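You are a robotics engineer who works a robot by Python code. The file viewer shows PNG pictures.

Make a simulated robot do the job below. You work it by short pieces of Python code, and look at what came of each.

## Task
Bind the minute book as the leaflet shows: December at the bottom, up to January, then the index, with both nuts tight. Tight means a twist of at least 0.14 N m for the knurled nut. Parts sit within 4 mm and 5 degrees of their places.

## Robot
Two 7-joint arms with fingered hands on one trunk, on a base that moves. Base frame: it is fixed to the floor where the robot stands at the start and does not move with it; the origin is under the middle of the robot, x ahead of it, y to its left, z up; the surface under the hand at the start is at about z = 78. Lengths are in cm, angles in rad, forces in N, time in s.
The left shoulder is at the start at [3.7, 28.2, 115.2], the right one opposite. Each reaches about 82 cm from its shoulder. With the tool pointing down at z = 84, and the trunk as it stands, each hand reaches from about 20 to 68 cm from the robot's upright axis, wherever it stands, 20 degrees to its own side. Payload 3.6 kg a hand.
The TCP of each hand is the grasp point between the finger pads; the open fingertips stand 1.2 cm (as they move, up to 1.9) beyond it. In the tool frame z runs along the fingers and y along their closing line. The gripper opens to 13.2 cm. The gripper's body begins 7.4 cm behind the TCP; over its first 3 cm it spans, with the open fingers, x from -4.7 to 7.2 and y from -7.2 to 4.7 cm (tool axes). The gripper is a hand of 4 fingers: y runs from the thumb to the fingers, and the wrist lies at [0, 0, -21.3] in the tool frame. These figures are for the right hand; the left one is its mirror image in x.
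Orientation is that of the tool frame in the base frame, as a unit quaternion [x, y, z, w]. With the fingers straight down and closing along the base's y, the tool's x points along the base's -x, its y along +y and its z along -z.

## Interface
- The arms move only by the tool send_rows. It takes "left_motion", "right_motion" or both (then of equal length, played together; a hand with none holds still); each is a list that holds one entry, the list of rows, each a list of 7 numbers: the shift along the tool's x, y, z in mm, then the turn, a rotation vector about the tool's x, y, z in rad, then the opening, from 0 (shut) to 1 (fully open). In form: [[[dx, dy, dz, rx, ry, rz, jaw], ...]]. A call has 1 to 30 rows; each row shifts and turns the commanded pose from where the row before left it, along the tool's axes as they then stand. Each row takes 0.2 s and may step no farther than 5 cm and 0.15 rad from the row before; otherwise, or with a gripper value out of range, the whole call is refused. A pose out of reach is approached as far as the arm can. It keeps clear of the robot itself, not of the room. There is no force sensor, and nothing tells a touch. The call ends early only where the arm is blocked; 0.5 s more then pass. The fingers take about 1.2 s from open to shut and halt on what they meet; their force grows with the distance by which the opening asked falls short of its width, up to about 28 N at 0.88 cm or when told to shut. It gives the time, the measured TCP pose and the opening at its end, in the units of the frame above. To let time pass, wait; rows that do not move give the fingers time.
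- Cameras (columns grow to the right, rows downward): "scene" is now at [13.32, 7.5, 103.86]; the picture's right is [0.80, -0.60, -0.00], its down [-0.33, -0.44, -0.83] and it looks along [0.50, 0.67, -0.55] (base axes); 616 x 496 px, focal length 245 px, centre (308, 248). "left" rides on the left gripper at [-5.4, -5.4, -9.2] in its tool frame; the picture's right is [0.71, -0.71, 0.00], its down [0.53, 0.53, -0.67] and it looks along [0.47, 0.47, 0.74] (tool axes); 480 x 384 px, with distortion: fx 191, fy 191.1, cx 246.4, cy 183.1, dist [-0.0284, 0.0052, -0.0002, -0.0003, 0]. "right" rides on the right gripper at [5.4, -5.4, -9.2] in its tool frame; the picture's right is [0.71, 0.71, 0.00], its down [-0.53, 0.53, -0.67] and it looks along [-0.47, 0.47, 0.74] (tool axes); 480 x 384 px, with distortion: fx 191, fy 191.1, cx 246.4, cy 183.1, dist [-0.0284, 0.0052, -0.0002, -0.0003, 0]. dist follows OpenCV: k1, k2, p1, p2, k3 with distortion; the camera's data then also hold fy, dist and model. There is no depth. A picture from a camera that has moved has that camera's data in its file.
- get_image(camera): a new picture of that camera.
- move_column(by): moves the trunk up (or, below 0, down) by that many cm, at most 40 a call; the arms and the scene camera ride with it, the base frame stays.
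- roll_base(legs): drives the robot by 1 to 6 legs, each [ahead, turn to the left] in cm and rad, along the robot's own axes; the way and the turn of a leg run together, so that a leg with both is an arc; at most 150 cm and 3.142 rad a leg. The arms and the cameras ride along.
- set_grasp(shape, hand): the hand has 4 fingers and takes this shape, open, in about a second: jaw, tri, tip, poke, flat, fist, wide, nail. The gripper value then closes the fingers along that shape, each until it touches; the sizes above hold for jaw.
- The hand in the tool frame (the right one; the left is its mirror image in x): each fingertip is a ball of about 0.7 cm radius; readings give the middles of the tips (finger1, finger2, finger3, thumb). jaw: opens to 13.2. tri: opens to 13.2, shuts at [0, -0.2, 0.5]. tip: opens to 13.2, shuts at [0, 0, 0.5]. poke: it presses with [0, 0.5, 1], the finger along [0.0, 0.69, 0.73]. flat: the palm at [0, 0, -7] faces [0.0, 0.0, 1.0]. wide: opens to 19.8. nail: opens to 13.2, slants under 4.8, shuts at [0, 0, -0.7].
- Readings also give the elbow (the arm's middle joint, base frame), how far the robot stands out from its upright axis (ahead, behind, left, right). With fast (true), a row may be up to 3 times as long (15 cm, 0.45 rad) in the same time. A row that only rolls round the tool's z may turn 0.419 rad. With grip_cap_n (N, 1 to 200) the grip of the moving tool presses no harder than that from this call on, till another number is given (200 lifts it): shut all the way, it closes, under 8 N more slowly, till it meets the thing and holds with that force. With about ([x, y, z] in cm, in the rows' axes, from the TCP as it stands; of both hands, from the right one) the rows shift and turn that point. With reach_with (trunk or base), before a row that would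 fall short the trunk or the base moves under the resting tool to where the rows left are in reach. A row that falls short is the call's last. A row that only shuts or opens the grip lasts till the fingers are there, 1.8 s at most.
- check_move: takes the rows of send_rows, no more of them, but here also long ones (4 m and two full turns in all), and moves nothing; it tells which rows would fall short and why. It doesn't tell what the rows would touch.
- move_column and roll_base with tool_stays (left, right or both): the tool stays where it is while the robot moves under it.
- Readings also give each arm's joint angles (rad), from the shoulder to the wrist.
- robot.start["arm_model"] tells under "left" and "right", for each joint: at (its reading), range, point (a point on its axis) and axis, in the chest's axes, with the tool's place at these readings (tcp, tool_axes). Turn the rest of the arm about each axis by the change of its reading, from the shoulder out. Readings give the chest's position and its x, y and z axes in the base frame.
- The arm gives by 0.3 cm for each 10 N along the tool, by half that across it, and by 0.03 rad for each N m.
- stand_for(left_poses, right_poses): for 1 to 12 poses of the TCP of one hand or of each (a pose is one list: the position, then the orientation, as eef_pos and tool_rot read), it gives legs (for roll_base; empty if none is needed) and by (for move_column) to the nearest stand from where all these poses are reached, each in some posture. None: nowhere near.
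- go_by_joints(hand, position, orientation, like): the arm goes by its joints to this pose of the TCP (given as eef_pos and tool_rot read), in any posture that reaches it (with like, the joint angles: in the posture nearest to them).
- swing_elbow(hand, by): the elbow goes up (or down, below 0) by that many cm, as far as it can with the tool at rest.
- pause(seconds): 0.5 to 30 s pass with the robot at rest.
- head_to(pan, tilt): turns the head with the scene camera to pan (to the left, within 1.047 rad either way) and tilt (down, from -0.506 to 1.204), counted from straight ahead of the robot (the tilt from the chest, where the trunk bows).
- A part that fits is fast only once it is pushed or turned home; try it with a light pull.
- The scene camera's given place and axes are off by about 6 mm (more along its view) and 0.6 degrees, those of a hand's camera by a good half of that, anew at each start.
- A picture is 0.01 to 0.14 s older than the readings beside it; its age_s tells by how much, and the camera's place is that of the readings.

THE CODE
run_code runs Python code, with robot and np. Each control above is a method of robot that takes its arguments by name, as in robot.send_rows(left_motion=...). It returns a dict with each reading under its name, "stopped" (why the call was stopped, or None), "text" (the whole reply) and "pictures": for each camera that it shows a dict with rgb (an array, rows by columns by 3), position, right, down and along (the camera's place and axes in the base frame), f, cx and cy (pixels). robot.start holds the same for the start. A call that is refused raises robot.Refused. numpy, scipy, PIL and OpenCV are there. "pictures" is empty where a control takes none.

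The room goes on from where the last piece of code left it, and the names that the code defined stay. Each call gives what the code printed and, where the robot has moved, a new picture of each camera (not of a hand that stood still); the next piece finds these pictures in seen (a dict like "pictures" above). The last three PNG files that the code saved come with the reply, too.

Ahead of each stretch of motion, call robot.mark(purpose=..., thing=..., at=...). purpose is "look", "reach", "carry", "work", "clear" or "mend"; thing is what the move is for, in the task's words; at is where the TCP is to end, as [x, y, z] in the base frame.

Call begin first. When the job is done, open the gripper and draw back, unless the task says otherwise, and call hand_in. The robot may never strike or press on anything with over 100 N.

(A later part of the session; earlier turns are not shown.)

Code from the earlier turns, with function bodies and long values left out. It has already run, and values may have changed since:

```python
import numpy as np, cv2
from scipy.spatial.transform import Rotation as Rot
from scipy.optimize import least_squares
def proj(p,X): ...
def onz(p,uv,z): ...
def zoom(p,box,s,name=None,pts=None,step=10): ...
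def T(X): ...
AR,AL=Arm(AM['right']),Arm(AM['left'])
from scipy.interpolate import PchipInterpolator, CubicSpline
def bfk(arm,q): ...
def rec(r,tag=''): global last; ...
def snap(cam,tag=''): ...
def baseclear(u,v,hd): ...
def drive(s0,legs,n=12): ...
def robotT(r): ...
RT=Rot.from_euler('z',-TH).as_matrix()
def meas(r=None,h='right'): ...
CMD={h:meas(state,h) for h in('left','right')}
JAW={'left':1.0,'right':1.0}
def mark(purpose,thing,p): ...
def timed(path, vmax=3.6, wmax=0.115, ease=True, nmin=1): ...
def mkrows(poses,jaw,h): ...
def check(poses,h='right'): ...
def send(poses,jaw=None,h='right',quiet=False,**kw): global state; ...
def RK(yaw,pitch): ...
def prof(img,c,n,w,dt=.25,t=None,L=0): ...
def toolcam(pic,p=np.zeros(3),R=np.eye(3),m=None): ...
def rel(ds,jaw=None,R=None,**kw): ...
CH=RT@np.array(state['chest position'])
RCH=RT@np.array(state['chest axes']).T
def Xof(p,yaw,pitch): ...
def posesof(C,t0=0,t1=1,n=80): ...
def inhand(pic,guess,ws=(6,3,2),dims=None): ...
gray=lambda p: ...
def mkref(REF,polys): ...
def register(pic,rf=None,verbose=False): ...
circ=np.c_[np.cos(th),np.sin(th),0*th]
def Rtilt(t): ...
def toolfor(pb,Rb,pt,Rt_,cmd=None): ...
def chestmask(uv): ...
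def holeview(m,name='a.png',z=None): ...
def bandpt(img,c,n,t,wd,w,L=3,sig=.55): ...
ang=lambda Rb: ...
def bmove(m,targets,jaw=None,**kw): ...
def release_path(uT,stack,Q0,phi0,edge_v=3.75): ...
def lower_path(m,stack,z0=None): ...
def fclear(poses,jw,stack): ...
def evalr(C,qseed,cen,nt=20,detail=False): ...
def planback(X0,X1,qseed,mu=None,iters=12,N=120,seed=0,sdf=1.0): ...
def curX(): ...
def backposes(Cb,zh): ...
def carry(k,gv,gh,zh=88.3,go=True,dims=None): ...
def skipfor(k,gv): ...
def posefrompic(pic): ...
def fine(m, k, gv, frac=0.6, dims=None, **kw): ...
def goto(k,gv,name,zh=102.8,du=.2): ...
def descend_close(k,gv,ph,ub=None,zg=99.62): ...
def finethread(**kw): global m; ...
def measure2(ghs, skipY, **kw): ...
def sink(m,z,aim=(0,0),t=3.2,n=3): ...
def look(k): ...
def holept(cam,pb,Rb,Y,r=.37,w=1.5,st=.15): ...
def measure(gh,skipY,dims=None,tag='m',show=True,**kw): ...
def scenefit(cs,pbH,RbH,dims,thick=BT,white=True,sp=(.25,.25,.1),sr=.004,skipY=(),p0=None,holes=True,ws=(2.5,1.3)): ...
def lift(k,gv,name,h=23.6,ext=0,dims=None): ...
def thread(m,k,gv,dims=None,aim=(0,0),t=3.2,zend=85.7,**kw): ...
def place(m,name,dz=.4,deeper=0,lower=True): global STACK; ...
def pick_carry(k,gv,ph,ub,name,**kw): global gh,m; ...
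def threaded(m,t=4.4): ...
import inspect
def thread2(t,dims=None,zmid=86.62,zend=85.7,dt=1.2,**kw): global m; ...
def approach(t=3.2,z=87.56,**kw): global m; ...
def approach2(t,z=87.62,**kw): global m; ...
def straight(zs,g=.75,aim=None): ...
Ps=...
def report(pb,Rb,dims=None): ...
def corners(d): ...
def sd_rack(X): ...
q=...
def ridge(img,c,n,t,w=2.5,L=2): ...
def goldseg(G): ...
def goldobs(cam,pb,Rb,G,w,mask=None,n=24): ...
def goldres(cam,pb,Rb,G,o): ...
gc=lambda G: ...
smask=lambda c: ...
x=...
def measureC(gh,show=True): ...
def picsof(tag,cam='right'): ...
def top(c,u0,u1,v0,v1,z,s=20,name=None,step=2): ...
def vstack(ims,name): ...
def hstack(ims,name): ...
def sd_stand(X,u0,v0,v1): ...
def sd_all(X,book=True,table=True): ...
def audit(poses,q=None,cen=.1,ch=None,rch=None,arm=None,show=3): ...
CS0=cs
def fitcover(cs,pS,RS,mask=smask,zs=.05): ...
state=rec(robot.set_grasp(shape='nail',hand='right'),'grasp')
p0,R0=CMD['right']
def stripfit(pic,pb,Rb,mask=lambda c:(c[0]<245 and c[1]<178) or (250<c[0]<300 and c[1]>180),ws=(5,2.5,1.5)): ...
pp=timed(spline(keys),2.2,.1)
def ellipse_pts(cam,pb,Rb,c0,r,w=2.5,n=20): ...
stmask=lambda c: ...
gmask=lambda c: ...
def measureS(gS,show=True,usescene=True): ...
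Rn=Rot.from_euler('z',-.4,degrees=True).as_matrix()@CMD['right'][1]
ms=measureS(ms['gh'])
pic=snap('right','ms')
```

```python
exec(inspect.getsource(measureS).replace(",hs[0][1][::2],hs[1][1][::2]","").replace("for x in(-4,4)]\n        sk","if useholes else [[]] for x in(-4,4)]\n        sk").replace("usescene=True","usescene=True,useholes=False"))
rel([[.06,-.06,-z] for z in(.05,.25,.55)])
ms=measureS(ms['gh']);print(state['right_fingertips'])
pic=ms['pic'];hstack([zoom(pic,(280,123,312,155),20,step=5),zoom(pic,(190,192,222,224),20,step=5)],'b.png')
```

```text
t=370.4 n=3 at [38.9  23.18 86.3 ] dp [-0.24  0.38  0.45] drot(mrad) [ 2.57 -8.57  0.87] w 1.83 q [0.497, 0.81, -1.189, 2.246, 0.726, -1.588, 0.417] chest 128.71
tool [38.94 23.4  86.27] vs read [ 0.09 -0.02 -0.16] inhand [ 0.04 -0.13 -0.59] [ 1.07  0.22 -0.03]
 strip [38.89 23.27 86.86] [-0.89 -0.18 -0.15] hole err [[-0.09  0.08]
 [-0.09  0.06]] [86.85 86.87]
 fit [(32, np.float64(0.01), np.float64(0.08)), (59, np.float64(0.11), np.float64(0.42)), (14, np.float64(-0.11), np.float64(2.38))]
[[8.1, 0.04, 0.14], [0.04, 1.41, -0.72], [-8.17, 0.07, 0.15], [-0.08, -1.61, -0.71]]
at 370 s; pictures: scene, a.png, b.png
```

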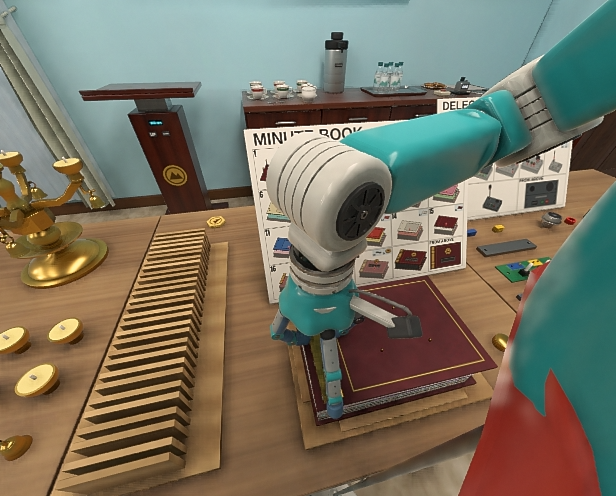

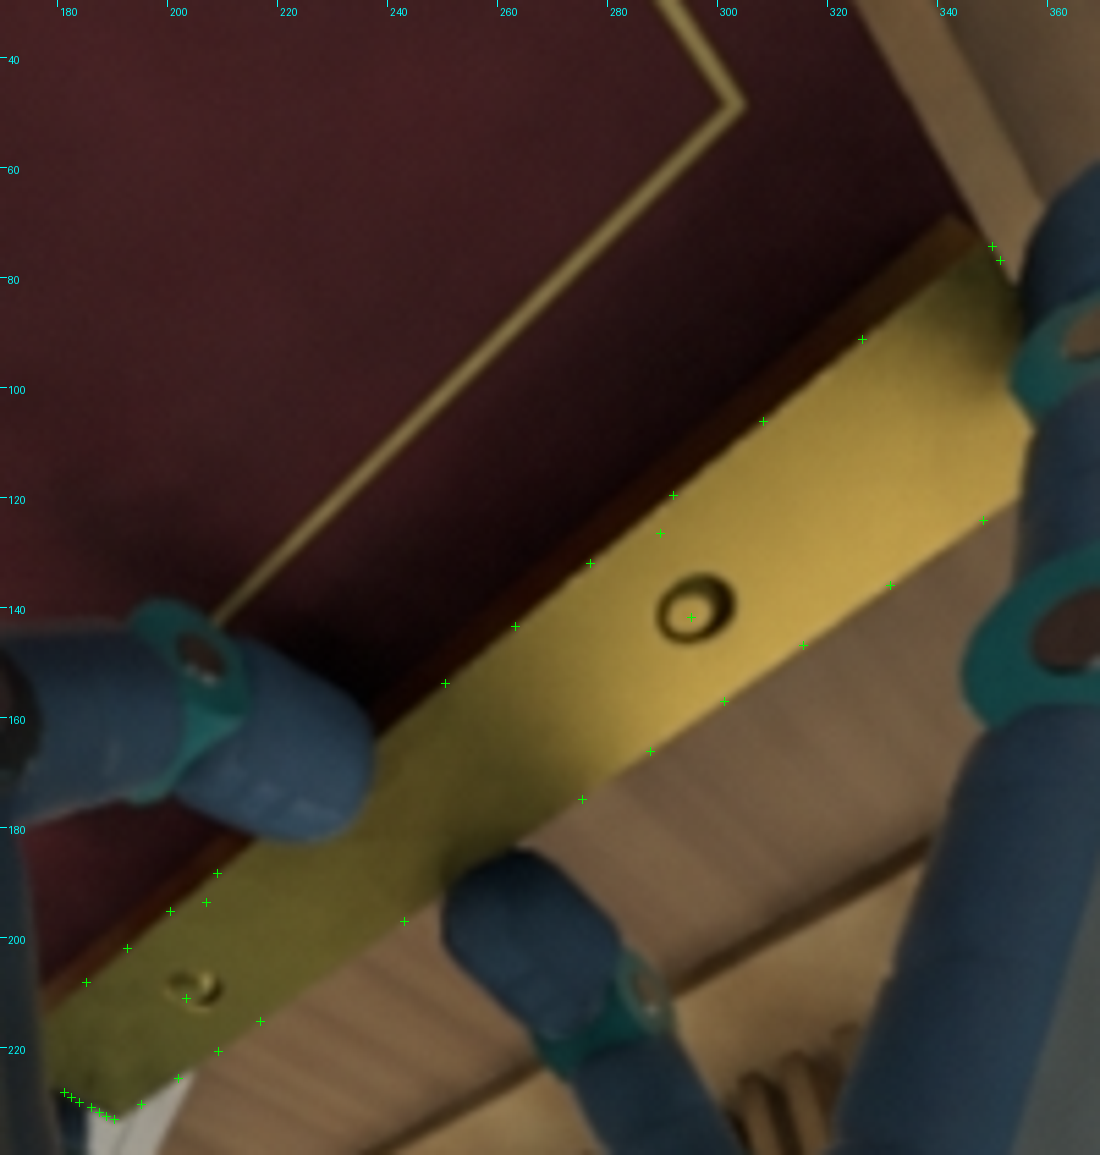

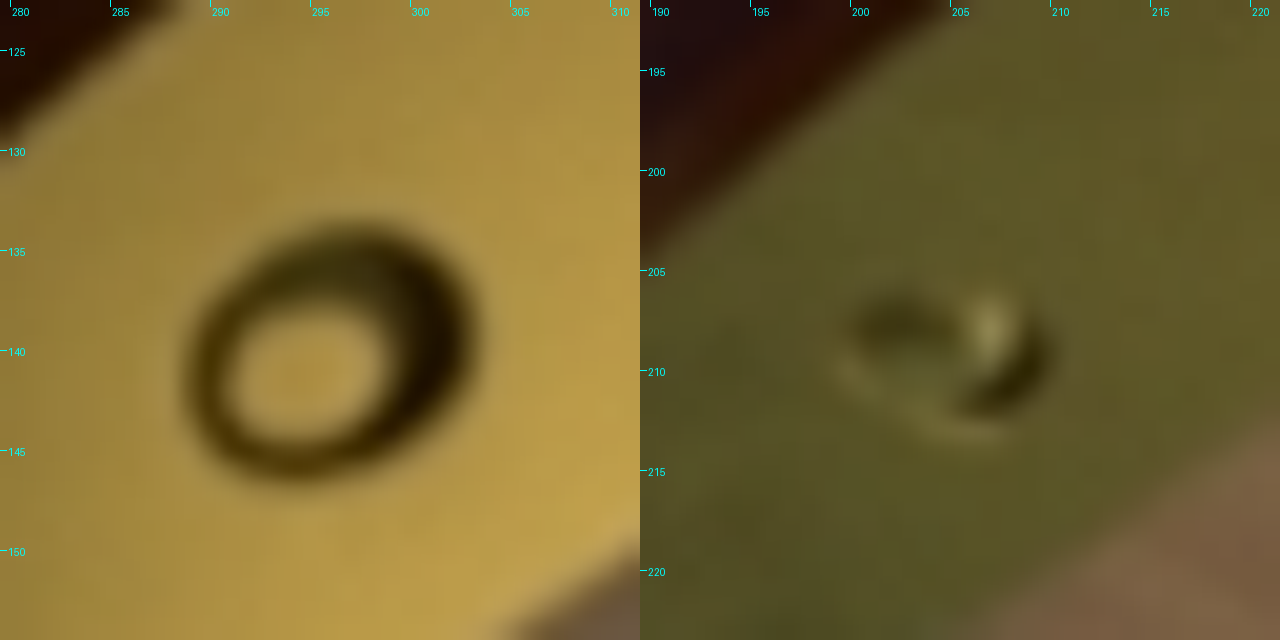

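```python
rel([[.02,-.01,.3],[.04,-.02,.5]])
ms=measureS(ms['gh']);print(state['right_fingertips'])
pic=ms['pic'];hstack([zoom(pic,(280,123,312,155),20,step=5),zoom(pic,(190,192,222,224),20,step=5)],'b.png')
ct=toolcam(pic);pb,Rb=ms['gh']
zoom(pic,(300,55,365,115),16,'c.png',pts=proj(ct,pb+np.array([[x,-1.1,-h] for x in(-7.425,-6.5,-5.5) for h in(0,.4,.6,.8)])@Rb.T))
```

```text
t=371.0 n=2 at [39.12 23.1  86.28] dp [-0.06  0.32 -0.07] drot(mrad) [ 3.26 -4.63  0.87] w 1.66 q [0.499, 0.813, -1.185, 2.25, 0.733, -1.59, 0.417] chest 128.66
tool [39.06 23.3  86.32] vs read [-0.01 -0.02 -0.18] inhand [ 0.03 -0.15 -0.52] [-0.83  0.41 -0.09]
 strip [39.03 23.15 86.84] [ 0.73  0.2  -0.23] hole err [[ 0.04 -0.03]
 [ 0.04 -0.06]] [86.85 86.82]
 fit [(33, np.float64(0.05), np.float64(0.08)), (63, np.float64(0.0), np.float64(0.44)), (16, np.float64(0.25), np.float64(1.99))]
[[8.1, 0.04, 0.14], [0.04, 1.41, -0.72], [-8.17, 0.07, 0.15], [-0.08, -1.61, -0.71]]
at 371 s; pictures: scene, a.png, b.png, c.png
```

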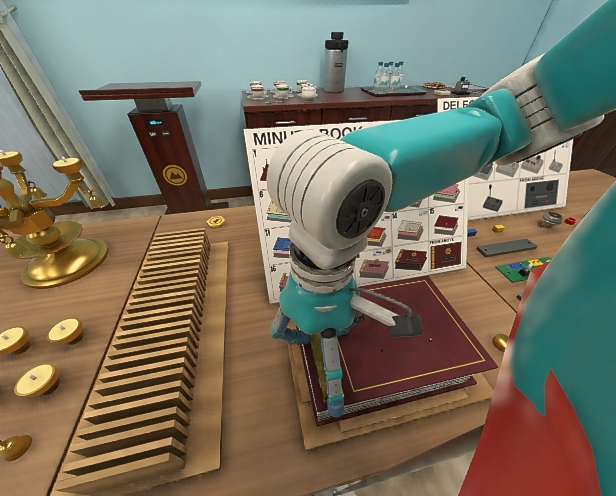

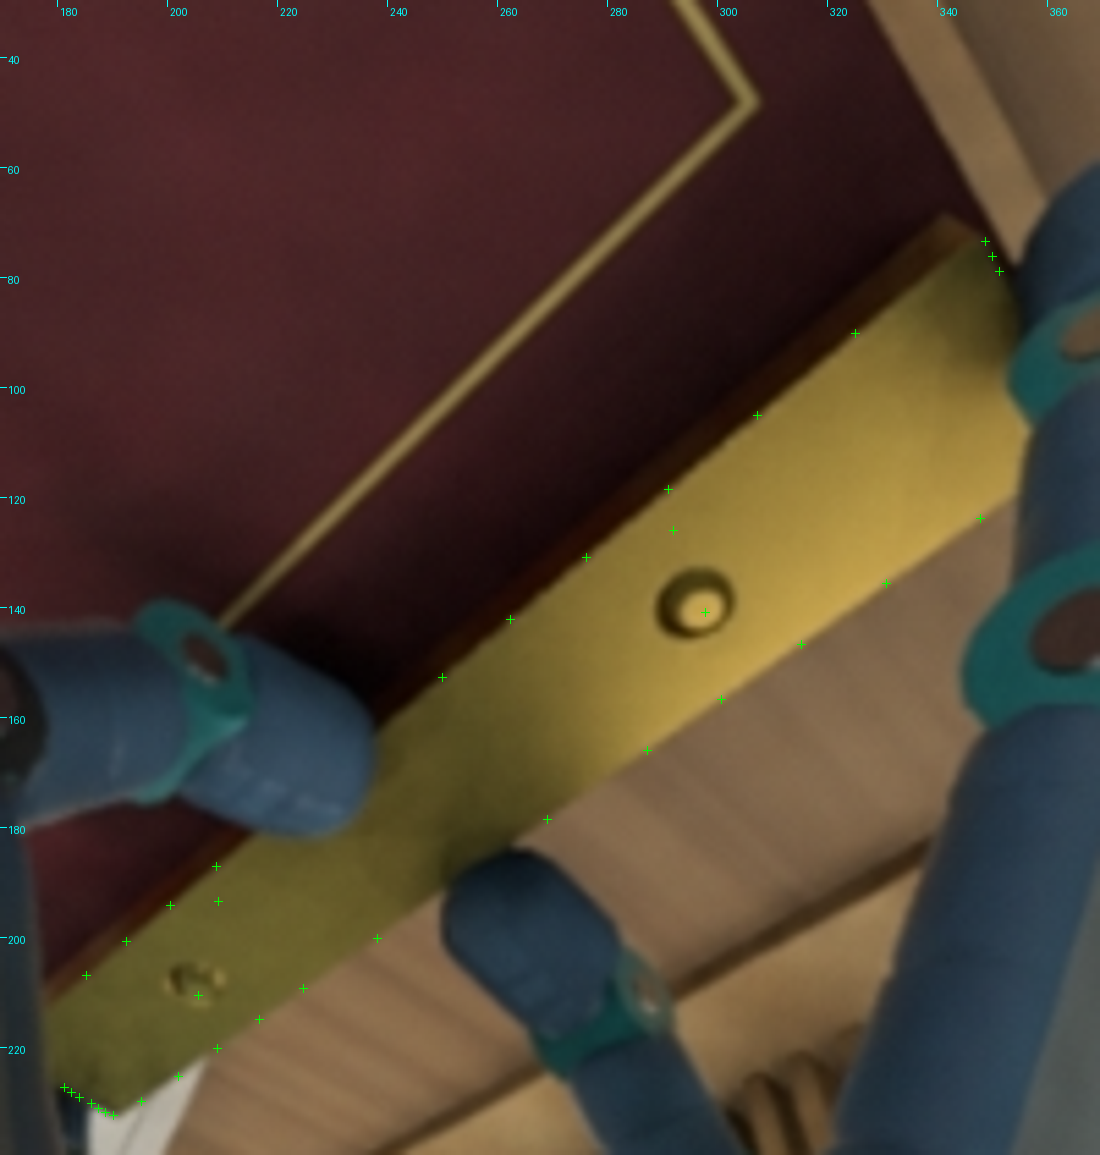

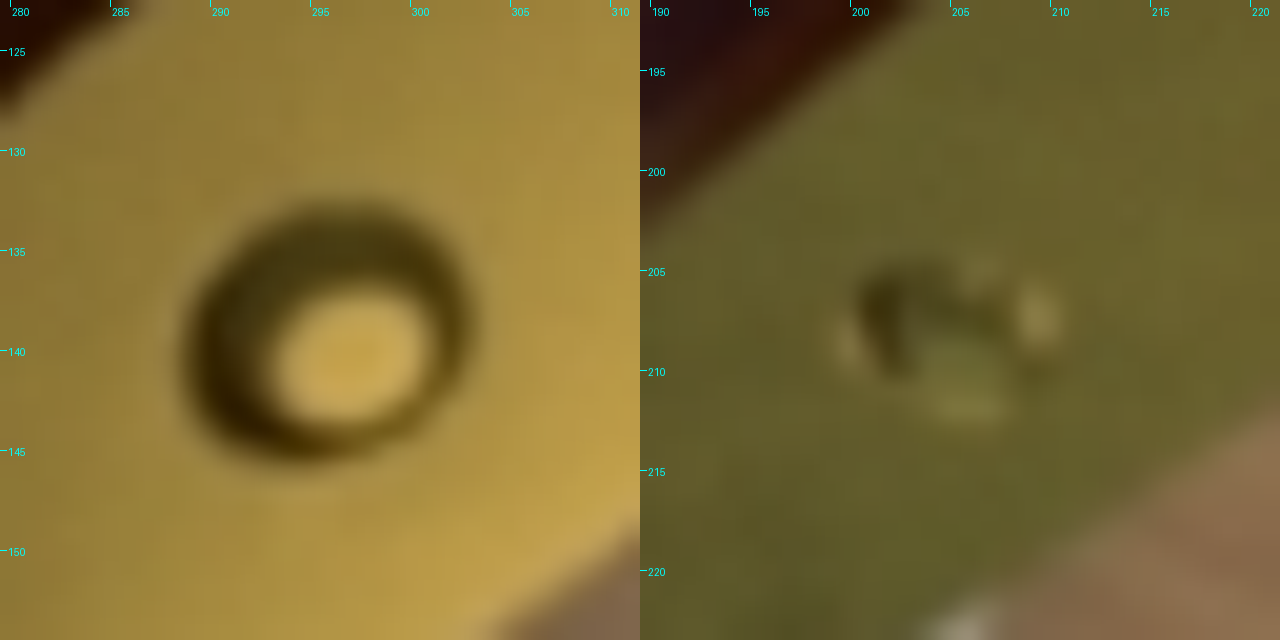

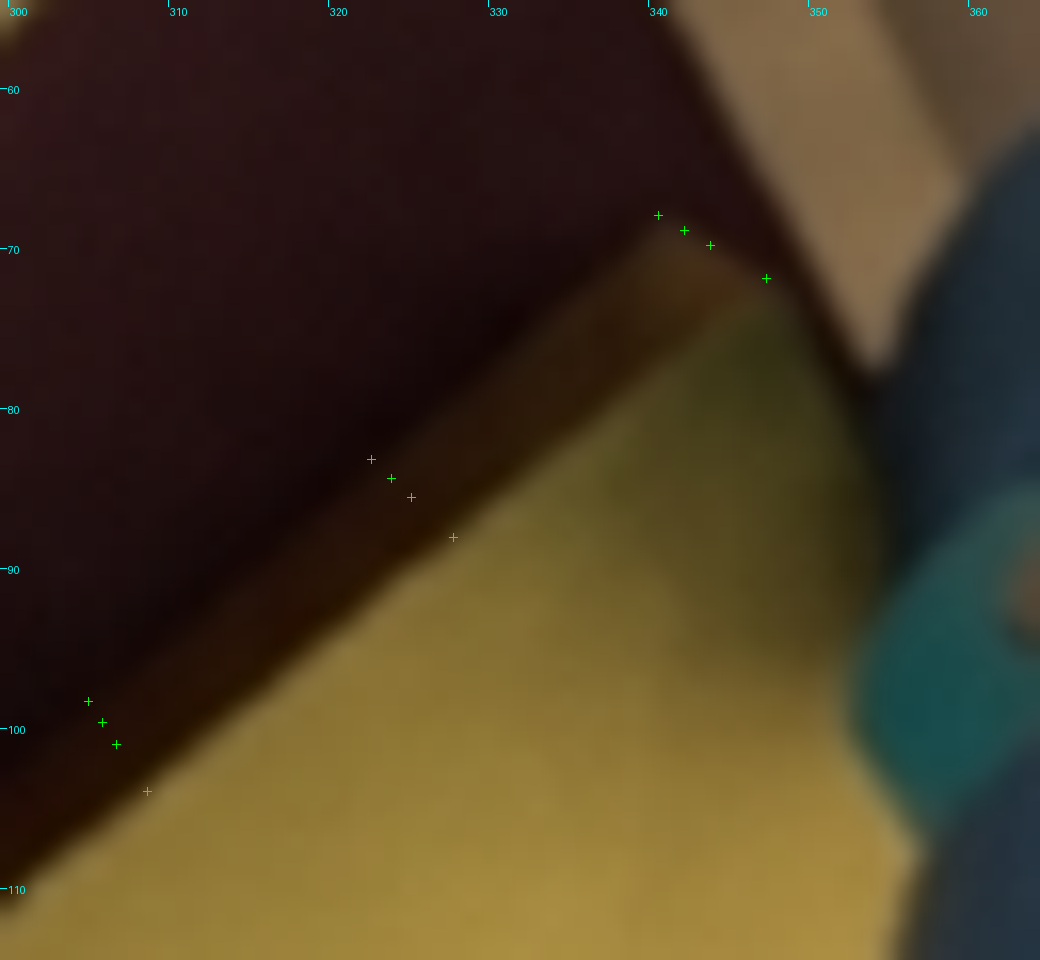

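```python
rel([[-.03,.02,-.05],[-.03,.02,-.2],[-.03,.02,-.35]])
ms=measureS(ms['gh']);print(state['right_fingertips'])
pic=ms['pic'];hstack([zoom(pic,(280,123,312,155),20,step=5),zoom(pic,(190,192,222,224),20,step=5)],'b.png')
```

```text
t=371.8 n=3 at [39.13 23.15 86.17] dp [-0.02  0.35  0.17] drot(mrad) [-1.03 -5.91  0.87] w 1.65 q [0.497, 0.81, -1.189, 2.241, 0.728, -1.585, 0.414] chest 128.67
tool [39.04 23.38 86.04] vs read [ 0.04 -0.06 -0.22] inhand [ 0.04 -0.16 -0.52] [-0.83  0.48 -0.14]
 strip [39.   23.22 86.56] [ 0.7  -0.1  -0.13] hole err [[0.01 0.03]
 [0.01 0.01]] [86.56 86.57]
 fit [(29, np.float64(-0.02), np.float64(0.19)), (63, np.float64(0.05), np.float64(0.47)), (16, np.float64(-0.12), np.float64(1.1))]
[[8.1, 0.04, 0.14], [0.04, 1.41, -0.72], [-8.17, 0.07, 0.15], [-0.04, -1.63, -0.6]]
at 372 s; pictures: scene, a.png, b.png
```

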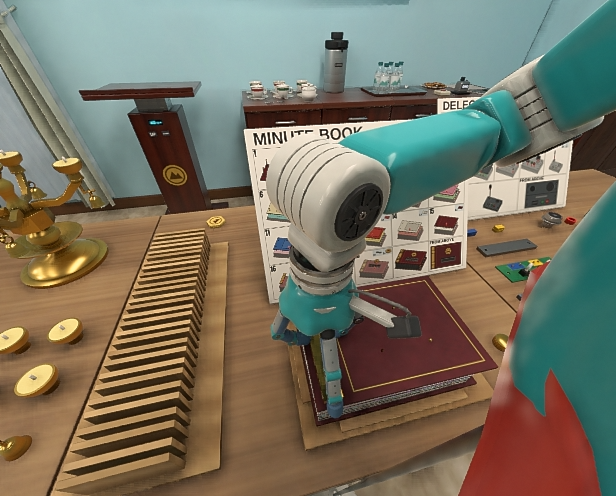

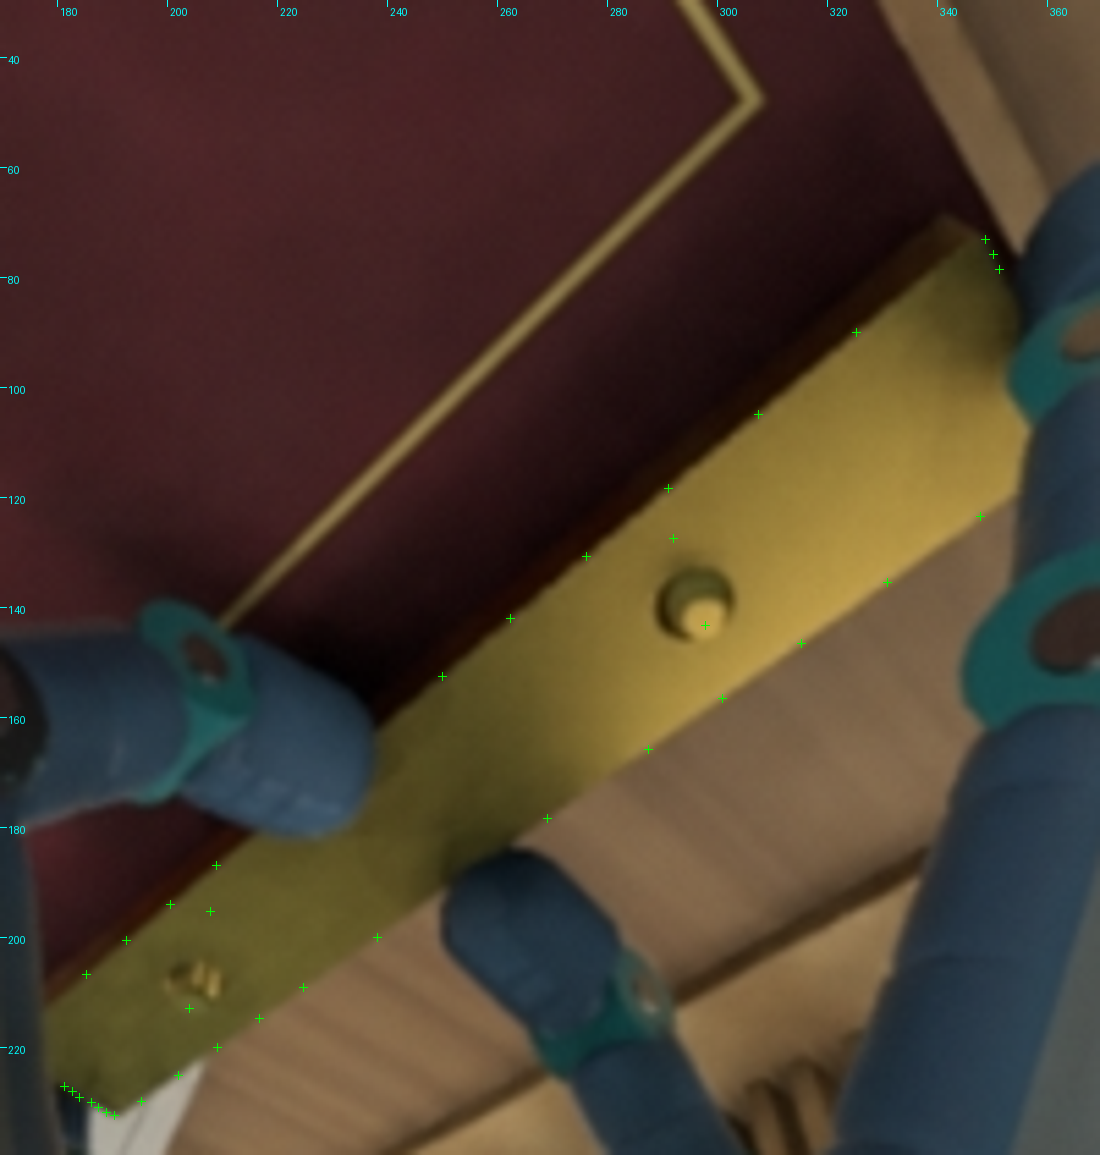

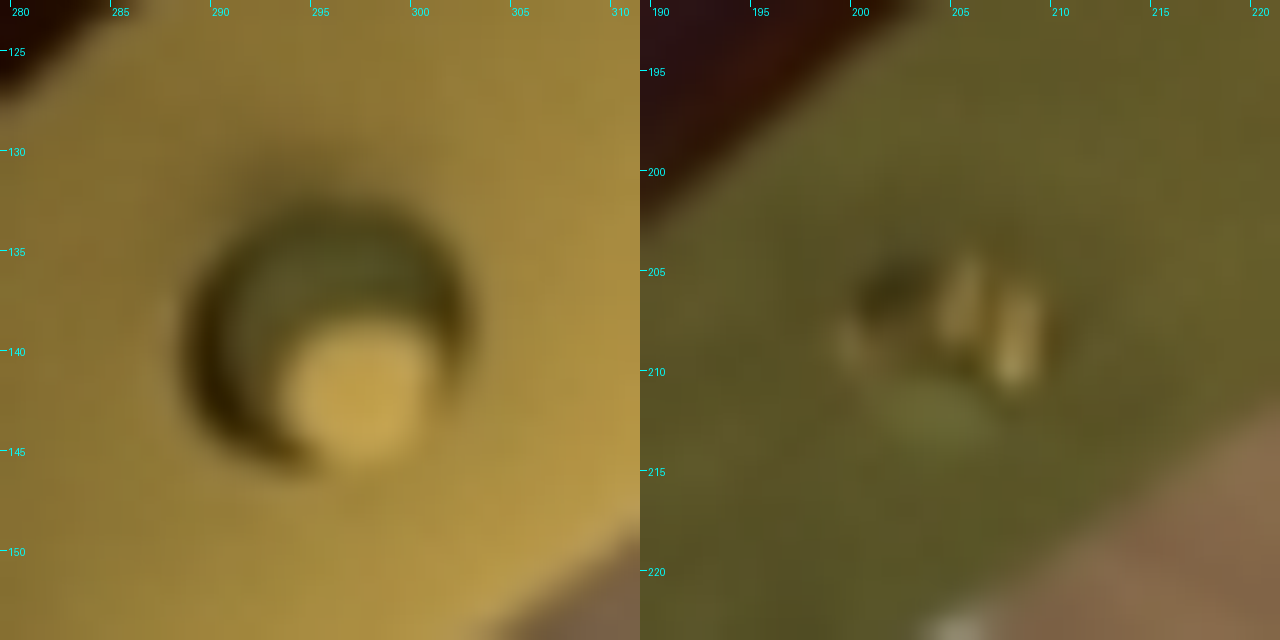

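```python
rel([[0,0,-.2],[0,0,-.38],[0,0,-.38]],jaw=[0,0,.27]);print(state['right_fingertips'])
mark('clear','brass strip',[39,22,91])
rel([[0,0,.5],[0,0,1.8],[0,-.5,3.6],[0,-1.2,5]],jaw=.3);print(state['right_fingertips'])
pic=snap('right','strip5');zoom(pic,(130,10,420,260),4.5,'a.png',step=20)
```

```text
t=373.9 n=3 at [38.92 23.33 85.7 ] dp [-0.23  0.53  0.08] drot(mrad) [ 1.28 -4.28  2.85] w 3.55 q [0.492, 0.808, -1.194, 2.232, 0.719, -1.576, 0.41] chest 128.67
[[9.42, -0.04, -0.65], [0.01, 2.45, -0.7], [-9.38, 0.04, -0.64], [-0.01, -2.36, -0.61]]
t=375.1 n=4 at [38.94 21.92 90.69] dp [-0.21  0.32  0.07] drot(mrad) [ 1.28 -4.28  2.85] w 3.86 q [0.527, 0.871, -1.124, 2.386, 0.82, -1.674, 0.464] chest 128.67
[[8.9, 0.01, -0.38], [-0.05, 2.59, -0.72], [-9.38, 0.04, -0.64], [-0.04, -2.55, -0.7]]
at 375 s; pictures: scene, right, a.png
```

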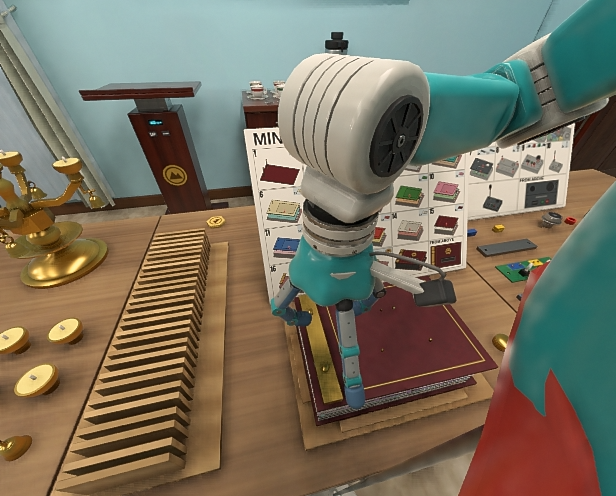

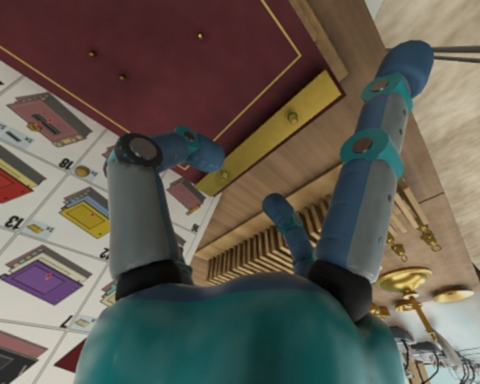

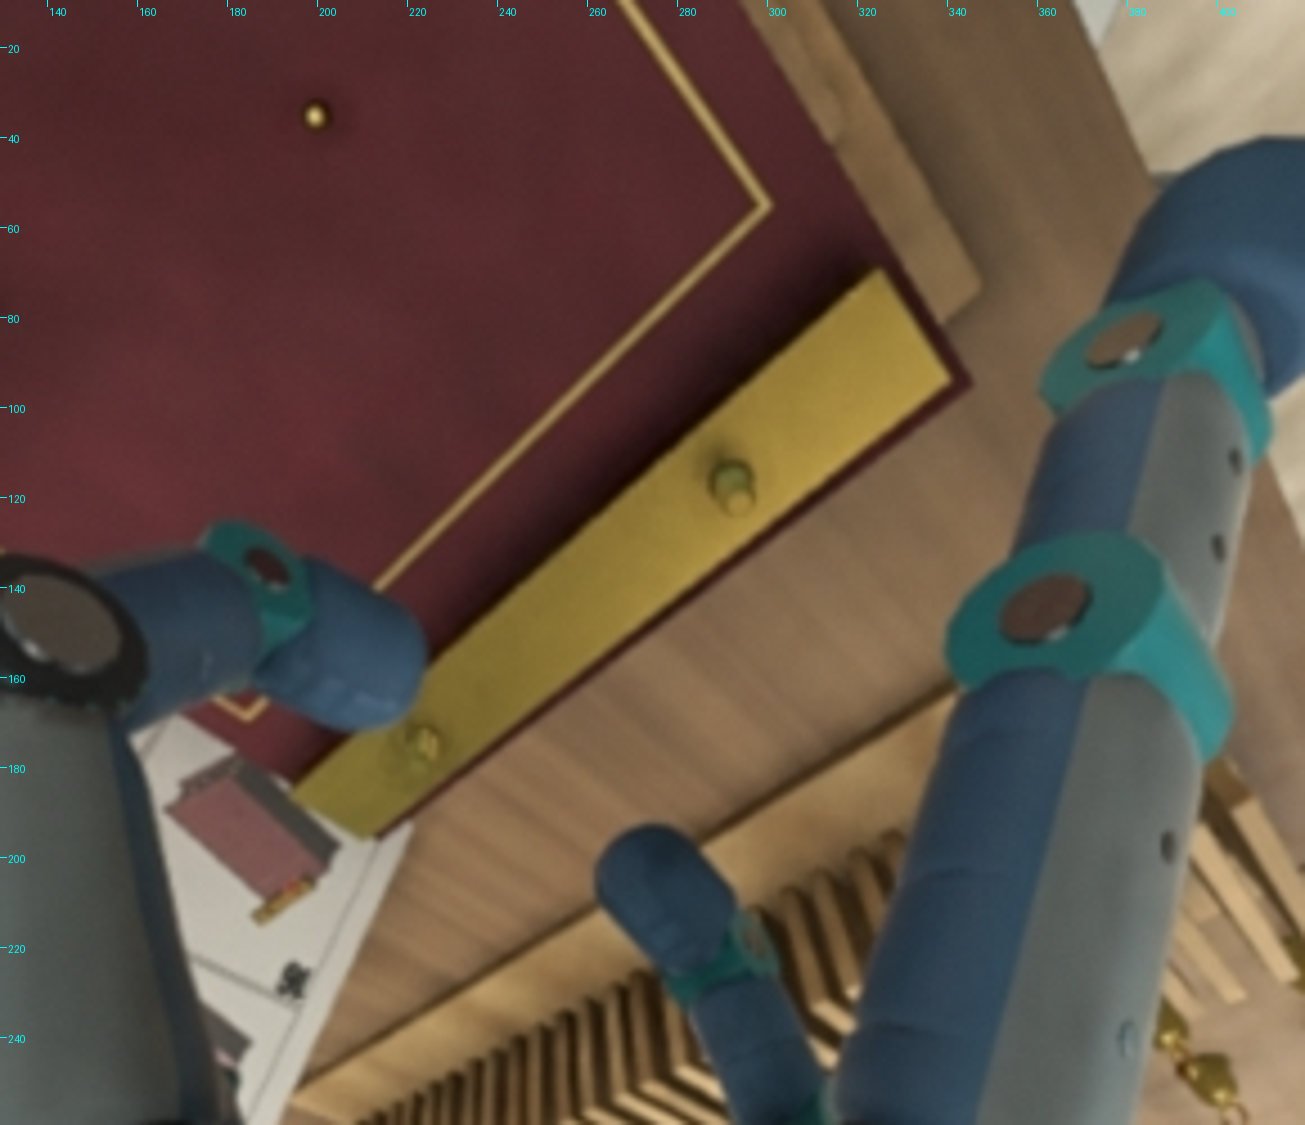

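```python
def updch():
    global CH,RCH
    CH=RT@np.array(state['chest position']);RCH=RT@np.array(state['chest axes']).T
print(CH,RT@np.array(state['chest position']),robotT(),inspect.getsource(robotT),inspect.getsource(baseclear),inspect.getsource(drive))
q=np.array(state['right_joint angles']);x,Rx,Ps,As=bfk(AR,q[None]);print(Ps[0]@RCH.T+CH,x@RCH.T+CH,meas()[0],T(state['right_elbow']))
def yawpath(keys,n=100):
    # keys: (p,yaw) ; tool down
    P=np.array([np.r_[k[0],k[1]] for k in keys],float);d=np.linalg.norm(np.diff(P[:,:3],axis=0),axis=1)+np.abs(np.diff(P[:,3]))*.15+1e-6;s=np.r_[0,np.cumsum(d)]
    Y=PchipInterpolator(s,P)(np.linspace(0,s[-1],n));return [(y[:3],RK(y[3],0)) for y in Y]
p0=CMD['right'][0]
pp=timed(yawpath([(p0,44.6),([45,14,90],55),([47,3,90],75),([42,-6,89],95),([36.3,-7.9,84],110)]),3.8,.14)
print(len(pp),robot.check_move(right_motion=[mkrows(pp,JAW['right'],'right')])['text'][:600]);o=audit(pp,cen=.03,show=2)
```

```text
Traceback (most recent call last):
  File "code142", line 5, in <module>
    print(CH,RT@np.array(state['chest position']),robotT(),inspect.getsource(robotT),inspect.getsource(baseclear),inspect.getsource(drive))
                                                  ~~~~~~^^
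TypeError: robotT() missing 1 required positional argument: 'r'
at 375 s; pictures: none, as the robot has not moved
```

```python
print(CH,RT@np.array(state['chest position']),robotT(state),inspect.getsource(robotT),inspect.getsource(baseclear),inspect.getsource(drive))
q=np.array(state['right_joint angles']);x,Rx,Ps,As=bfk(AR,q[None]);print(Ps[0]@RCH.T+CH,x@RCH.T+CH,meas()[0],T(state['right_elbow']))
def yawpath(keys,n=100):
    # keys: (p,yaw) ; tool down
    P=np.array([np.r_[k[0],k[1]] for k in keys],float);d=np.linalg.norm(np.diff(P[:,:3],axis=0),axis=1)+np.abs(np.diff(P[:,3]))*.15+1e-6;s=np.r_[0,np.cumsum(d)]
    Y=PchipInterpolator(s,P)(np.linspace(0,s[-1],n));return [(y[:3],RK(y[3],0)) for y in Y]
p0=CMD['right'][0]
pp=timed(yawpath([(p0,44.6),([45,14,90],55),([47,3,90],75),([42,-6,89],95),([36.3,-7.9,84],110)]),3.8,.14)
print(len(pp),robot.check_move(right_motion=[mkrows(pp,JAW['right'],'right')])['text'][:600]);o=audit(pp,cen=.03,show=2)
```

```text
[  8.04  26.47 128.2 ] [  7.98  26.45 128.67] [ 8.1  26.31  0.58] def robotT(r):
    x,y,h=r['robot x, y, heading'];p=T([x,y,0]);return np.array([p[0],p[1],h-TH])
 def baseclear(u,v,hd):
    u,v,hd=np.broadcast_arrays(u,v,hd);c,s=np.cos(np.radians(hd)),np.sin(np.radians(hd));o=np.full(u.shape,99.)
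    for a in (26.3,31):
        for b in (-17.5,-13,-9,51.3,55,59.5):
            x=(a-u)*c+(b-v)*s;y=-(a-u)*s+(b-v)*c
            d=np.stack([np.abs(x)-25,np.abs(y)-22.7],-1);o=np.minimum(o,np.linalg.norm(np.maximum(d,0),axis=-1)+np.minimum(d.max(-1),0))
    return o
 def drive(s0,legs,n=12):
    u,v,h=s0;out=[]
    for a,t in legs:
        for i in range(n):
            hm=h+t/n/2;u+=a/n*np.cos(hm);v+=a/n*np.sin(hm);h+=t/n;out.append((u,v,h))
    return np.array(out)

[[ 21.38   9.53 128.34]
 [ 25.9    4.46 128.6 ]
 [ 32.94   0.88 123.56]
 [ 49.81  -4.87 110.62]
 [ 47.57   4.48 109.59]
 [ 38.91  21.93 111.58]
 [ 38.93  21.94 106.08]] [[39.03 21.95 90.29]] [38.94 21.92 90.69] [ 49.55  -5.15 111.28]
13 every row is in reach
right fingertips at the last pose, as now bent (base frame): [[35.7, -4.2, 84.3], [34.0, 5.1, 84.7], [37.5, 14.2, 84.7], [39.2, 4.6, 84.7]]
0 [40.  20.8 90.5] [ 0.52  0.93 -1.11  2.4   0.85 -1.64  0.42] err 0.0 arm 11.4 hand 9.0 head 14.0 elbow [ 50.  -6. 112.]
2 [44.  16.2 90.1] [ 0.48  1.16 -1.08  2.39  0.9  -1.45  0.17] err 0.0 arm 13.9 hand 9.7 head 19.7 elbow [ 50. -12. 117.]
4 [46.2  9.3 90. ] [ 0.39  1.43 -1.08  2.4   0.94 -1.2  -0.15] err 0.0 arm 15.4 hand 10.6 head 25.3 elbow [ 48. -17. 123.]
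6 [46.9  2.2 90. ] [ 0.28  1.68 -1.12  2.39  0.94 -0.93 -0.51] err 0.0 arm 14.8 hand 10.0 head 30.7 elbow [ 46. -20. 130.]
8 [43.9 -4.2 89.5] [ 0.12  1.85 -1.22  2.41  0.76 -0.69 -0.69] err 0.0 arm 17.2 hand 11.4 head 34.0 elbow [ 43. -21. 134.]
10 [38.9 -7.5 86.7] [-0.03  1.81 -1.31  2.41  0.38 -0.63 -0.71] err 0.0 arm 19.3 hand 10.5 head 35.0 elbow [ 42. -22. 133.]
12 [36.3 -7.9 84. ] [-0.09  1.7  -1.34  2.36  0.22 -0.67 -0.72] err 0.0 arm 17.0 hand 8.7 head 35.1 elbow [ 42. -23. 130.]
at 375 s; pictures: scene
```

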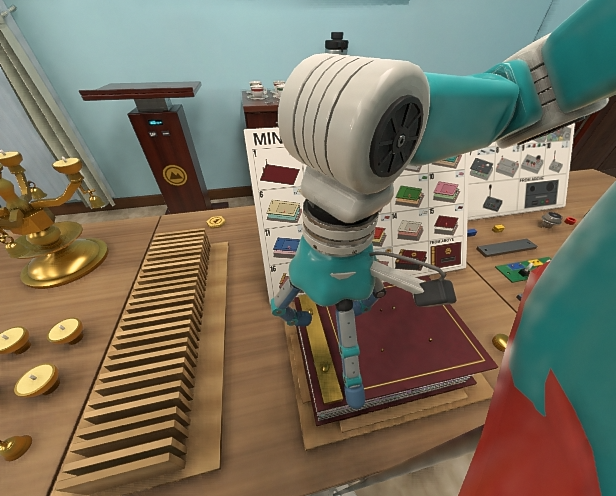

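```python
mark('reach','knurled nut',[36,-7.5,79.8])
state=rec(robot.set_grasp(shape='jaw',hand='right'),'grasp');JAW['right']=1.0
pp=timed(yawpath([(p0,44.6),([45,14.5,89.5],60),([47,3,88.8],85),([42,-6,87.5],113),([36.3,-7.8,83.5],135)]),3.6,.13)
print(len(pp),check(pp))
send(pp,jaw=5.4/13.2,grip_cap_n=12);print(state['right_fingertips'],T(state['right_elbow']))
pic=snap('right','nut0');zoom(pic,(170,60,330,220),7,'a.png',step=10)
```

```text
15 every row is in reach
t=379.5 n=15 at [36.15 -7.48 83.44] dp [-0.15  0.32 -0.06] drot(mrad) [ 0.68 -4.42  0.48] w 5.3 q [-0.04, 1.665, -1.4, 2.342, 0.199, -0.688, -1.141] chest 128.67
[[3.43, -0.03, 0.5], [0.07, 3.48, 0.6], [-3.29, -0.05, 0.49], [-0.08, -3.38, 0.5]] [ 42.18 -22.09 128.79]
at 379 s; pictures: scene, right, a.png
```

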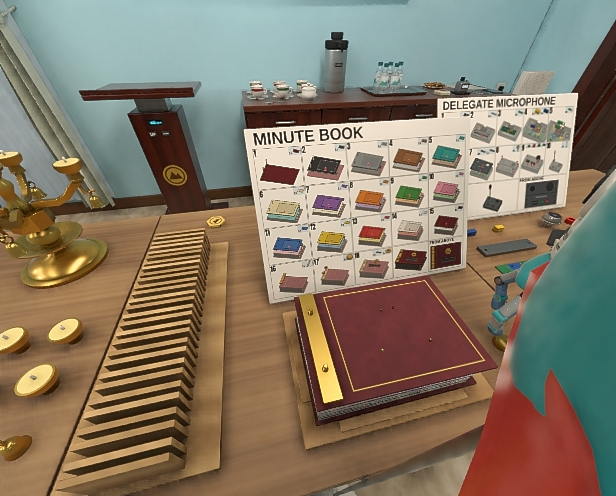

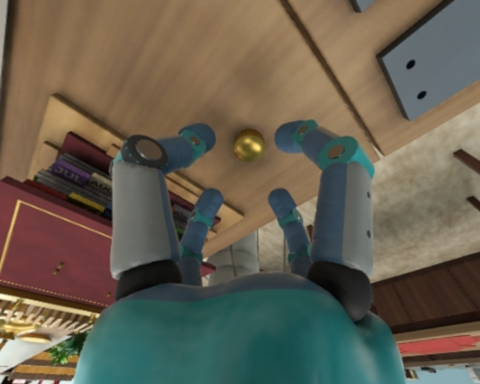

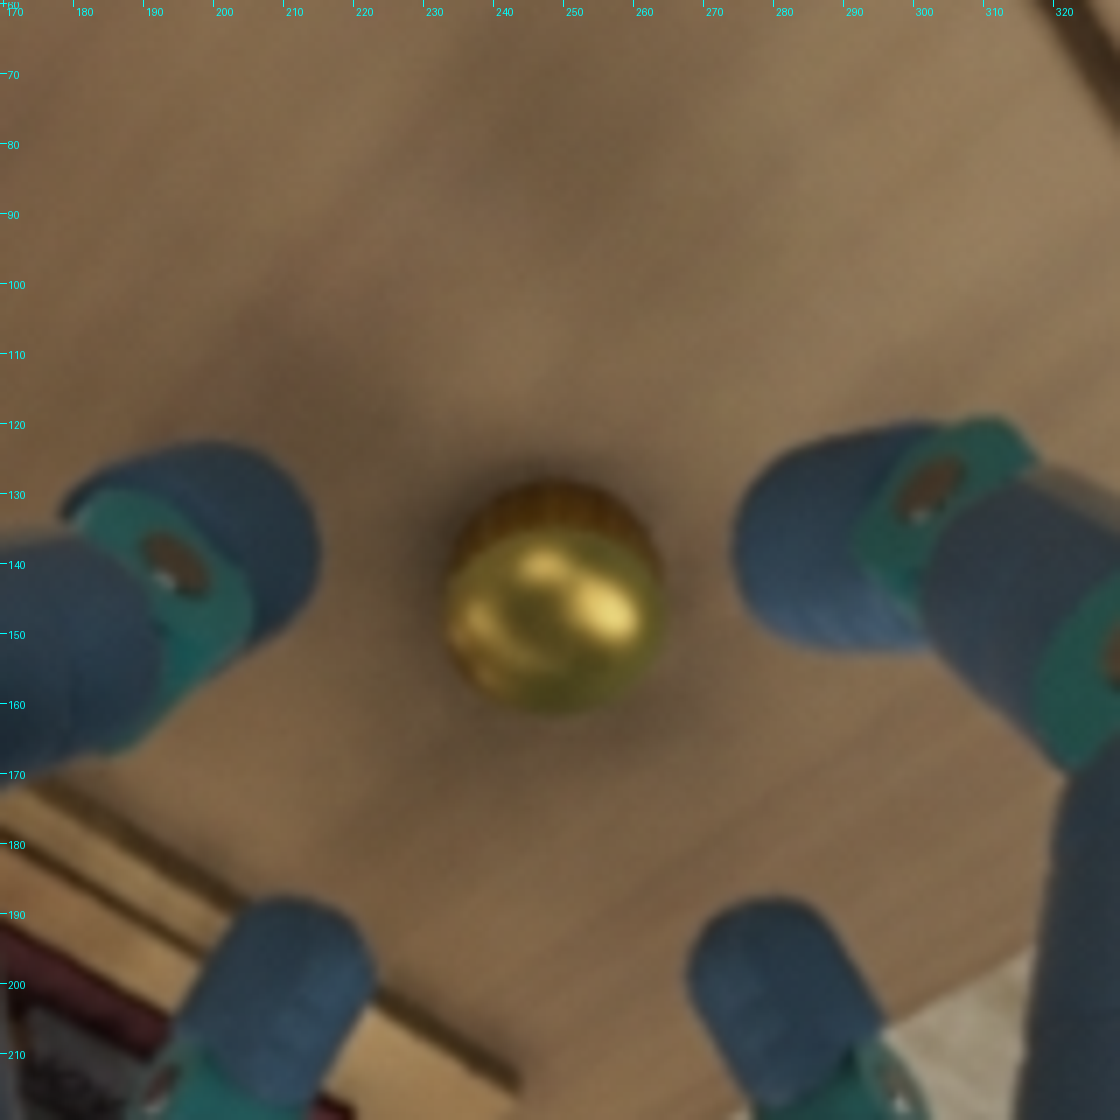

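```python
def circpts(cam,c0,r,Rb=np.eye(3),angs=None,w=2.5,thr=10):
    img=cam['rgb'].astype(float);o=[];cc=proj(cam,c0)
    for a in (np.arange(36)*np.pi/18 if angs is None else angs):
        d=np.array([np.cos(a),np.sin(a),0]);q=proj(cam,c0+Rb@(r*d));t=proj(cam,c0+Rb@(r*d+.02*np.array([-d[1],d[0],0])))-q;t/=np.linalg.norm(t);nn=np.array([-t[1],t[0]])
        if nn@(q-cc)<0:nn=-nn
        s,g=prof(img,q,nn,w+1.5,t=t,L=1);dd=np.linalg.norm(g[4:]-g[:-4],axis=1);sm=s[2:-2];ok=np.abs(sm)<=w;i=np.where(ok)[0][dd[ok].argmax()]
        if dd[i]>thr:
            k=(np.abs(sm-sm[i])<1.3)&(dd>.5*dd[i]);e=(sm[k]*(dd[k]-.5*dd[i])).sum()/(dd[k]-.5*dd[i]).sum();o.append((d,q+nn*e,nn))
    return [np.array([a[i] for a in o]) for i in range(3)]
ct=toolcam(pic);p,R=meas();zt=p[2]-78.25
cam_a=-np.pi/4
x=np.array([0,0,1.35,1.1]) # centre xy, r, rim height
P0=onz(ct,np.array([248.6,148.5]),zt-1.1);x[:2]=P0[:2]
for w in(4,2):
    oT=circpts(ct,np.r_[x[:2],zt-x[3]],x[2],w=w);oB=circpts(ct,np.r_[x[:2],zt],x[2],angs=cam_a+np.linspace(-1,1,11),w=w)
    f=lambda x:np.r_[((proj(ct,np.r_[x[:2],zt-x[3]]+oT[0]*x[2])-oT[1])*oT[2]).sum(1),((proj(ct,np.r_[x[:2],zt]+oB[0]*x[2])-oB[1])*oB[2]).sum(1)]/.3
    o=least_squares(f,x,loss='soft_l1');x=o.x
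print(x,np.std(o.fun)*.3,'world',p+R@np.r_[x[:2],zt]);xN=x.copy()
zoom(pic,(222,118,276,172),18,'a.png',pts=np.vstack([oT[1],oB[1]]))
sn=picsof('rel','scene')[-1];W=p+R@np.r_[x[:2],zt]+[-.05,.17,.1]
zoom(CS0,(480,322,515,362),20,'b.png',pts=proj(CS0,np.vstack([W+[0,0,h]+circ*x[2] for h in(0,x[3])])))
```

```text
[-0.08  0.41  1.15  1.31] 1.302050027214401 world [35.77 -7.4  78.25]
at 379 s; pictures: a.png, b.png
```

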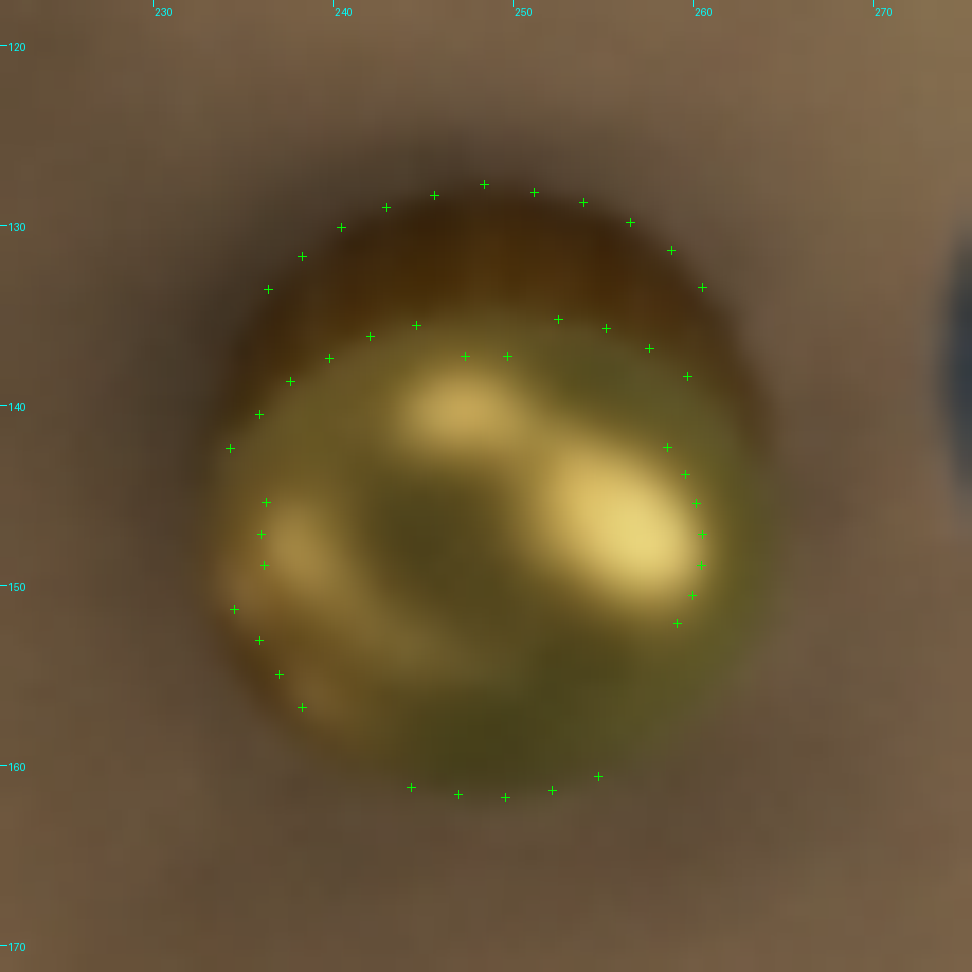

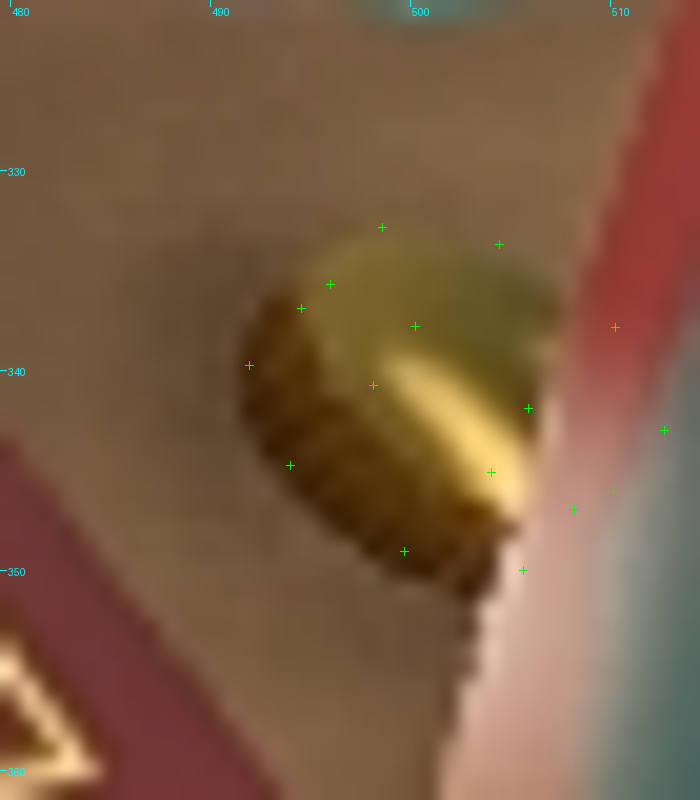

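```python
aa=np.linspace(0,2*np.pi,181);CC=np.c_[np.cos(aa),np.sin(aa),0*aa]
def ext(cam,c0,r):
    q=proj(cam,np.array(c0)+CC*r);return np.array([q[:,0].min(),q[:,0].max(),q[:,1].min(),q[:,1].max()])
f=lambda x:np.r_[ext(ct,np.r_[x[:2],zt-x[3]],x[2])-[232.7,264.8,134.6,161.9],ext(ct,np.r_[x[:2],zt],x[2])[2]-127.7]
o=least_squares(f,xN);xN=o.x;print(xN,o.fun,p+R@np.r_[xN[:2],zt])
W=p+R@np.r_[xN[:2],zt]+[-.05,.17,.1]
zoom(CS0,(480,322,515,362),20,'b.png',pts=proj(CS0,np.vstack([W+[0,0,h]+circ*xN[2] for h in(0,xN[3])])))
lf=picsof('lift');zoom(lf[-1],(25,120,52,146),24,'a.png')
```

```text
[-0.14  0.57  1.32  1.18] [ 0.1  -0.1  -0.11  0.12  0.  ] [35.61 -7.33 78.25]
at 379 s; pictures: b.png, a.png
```

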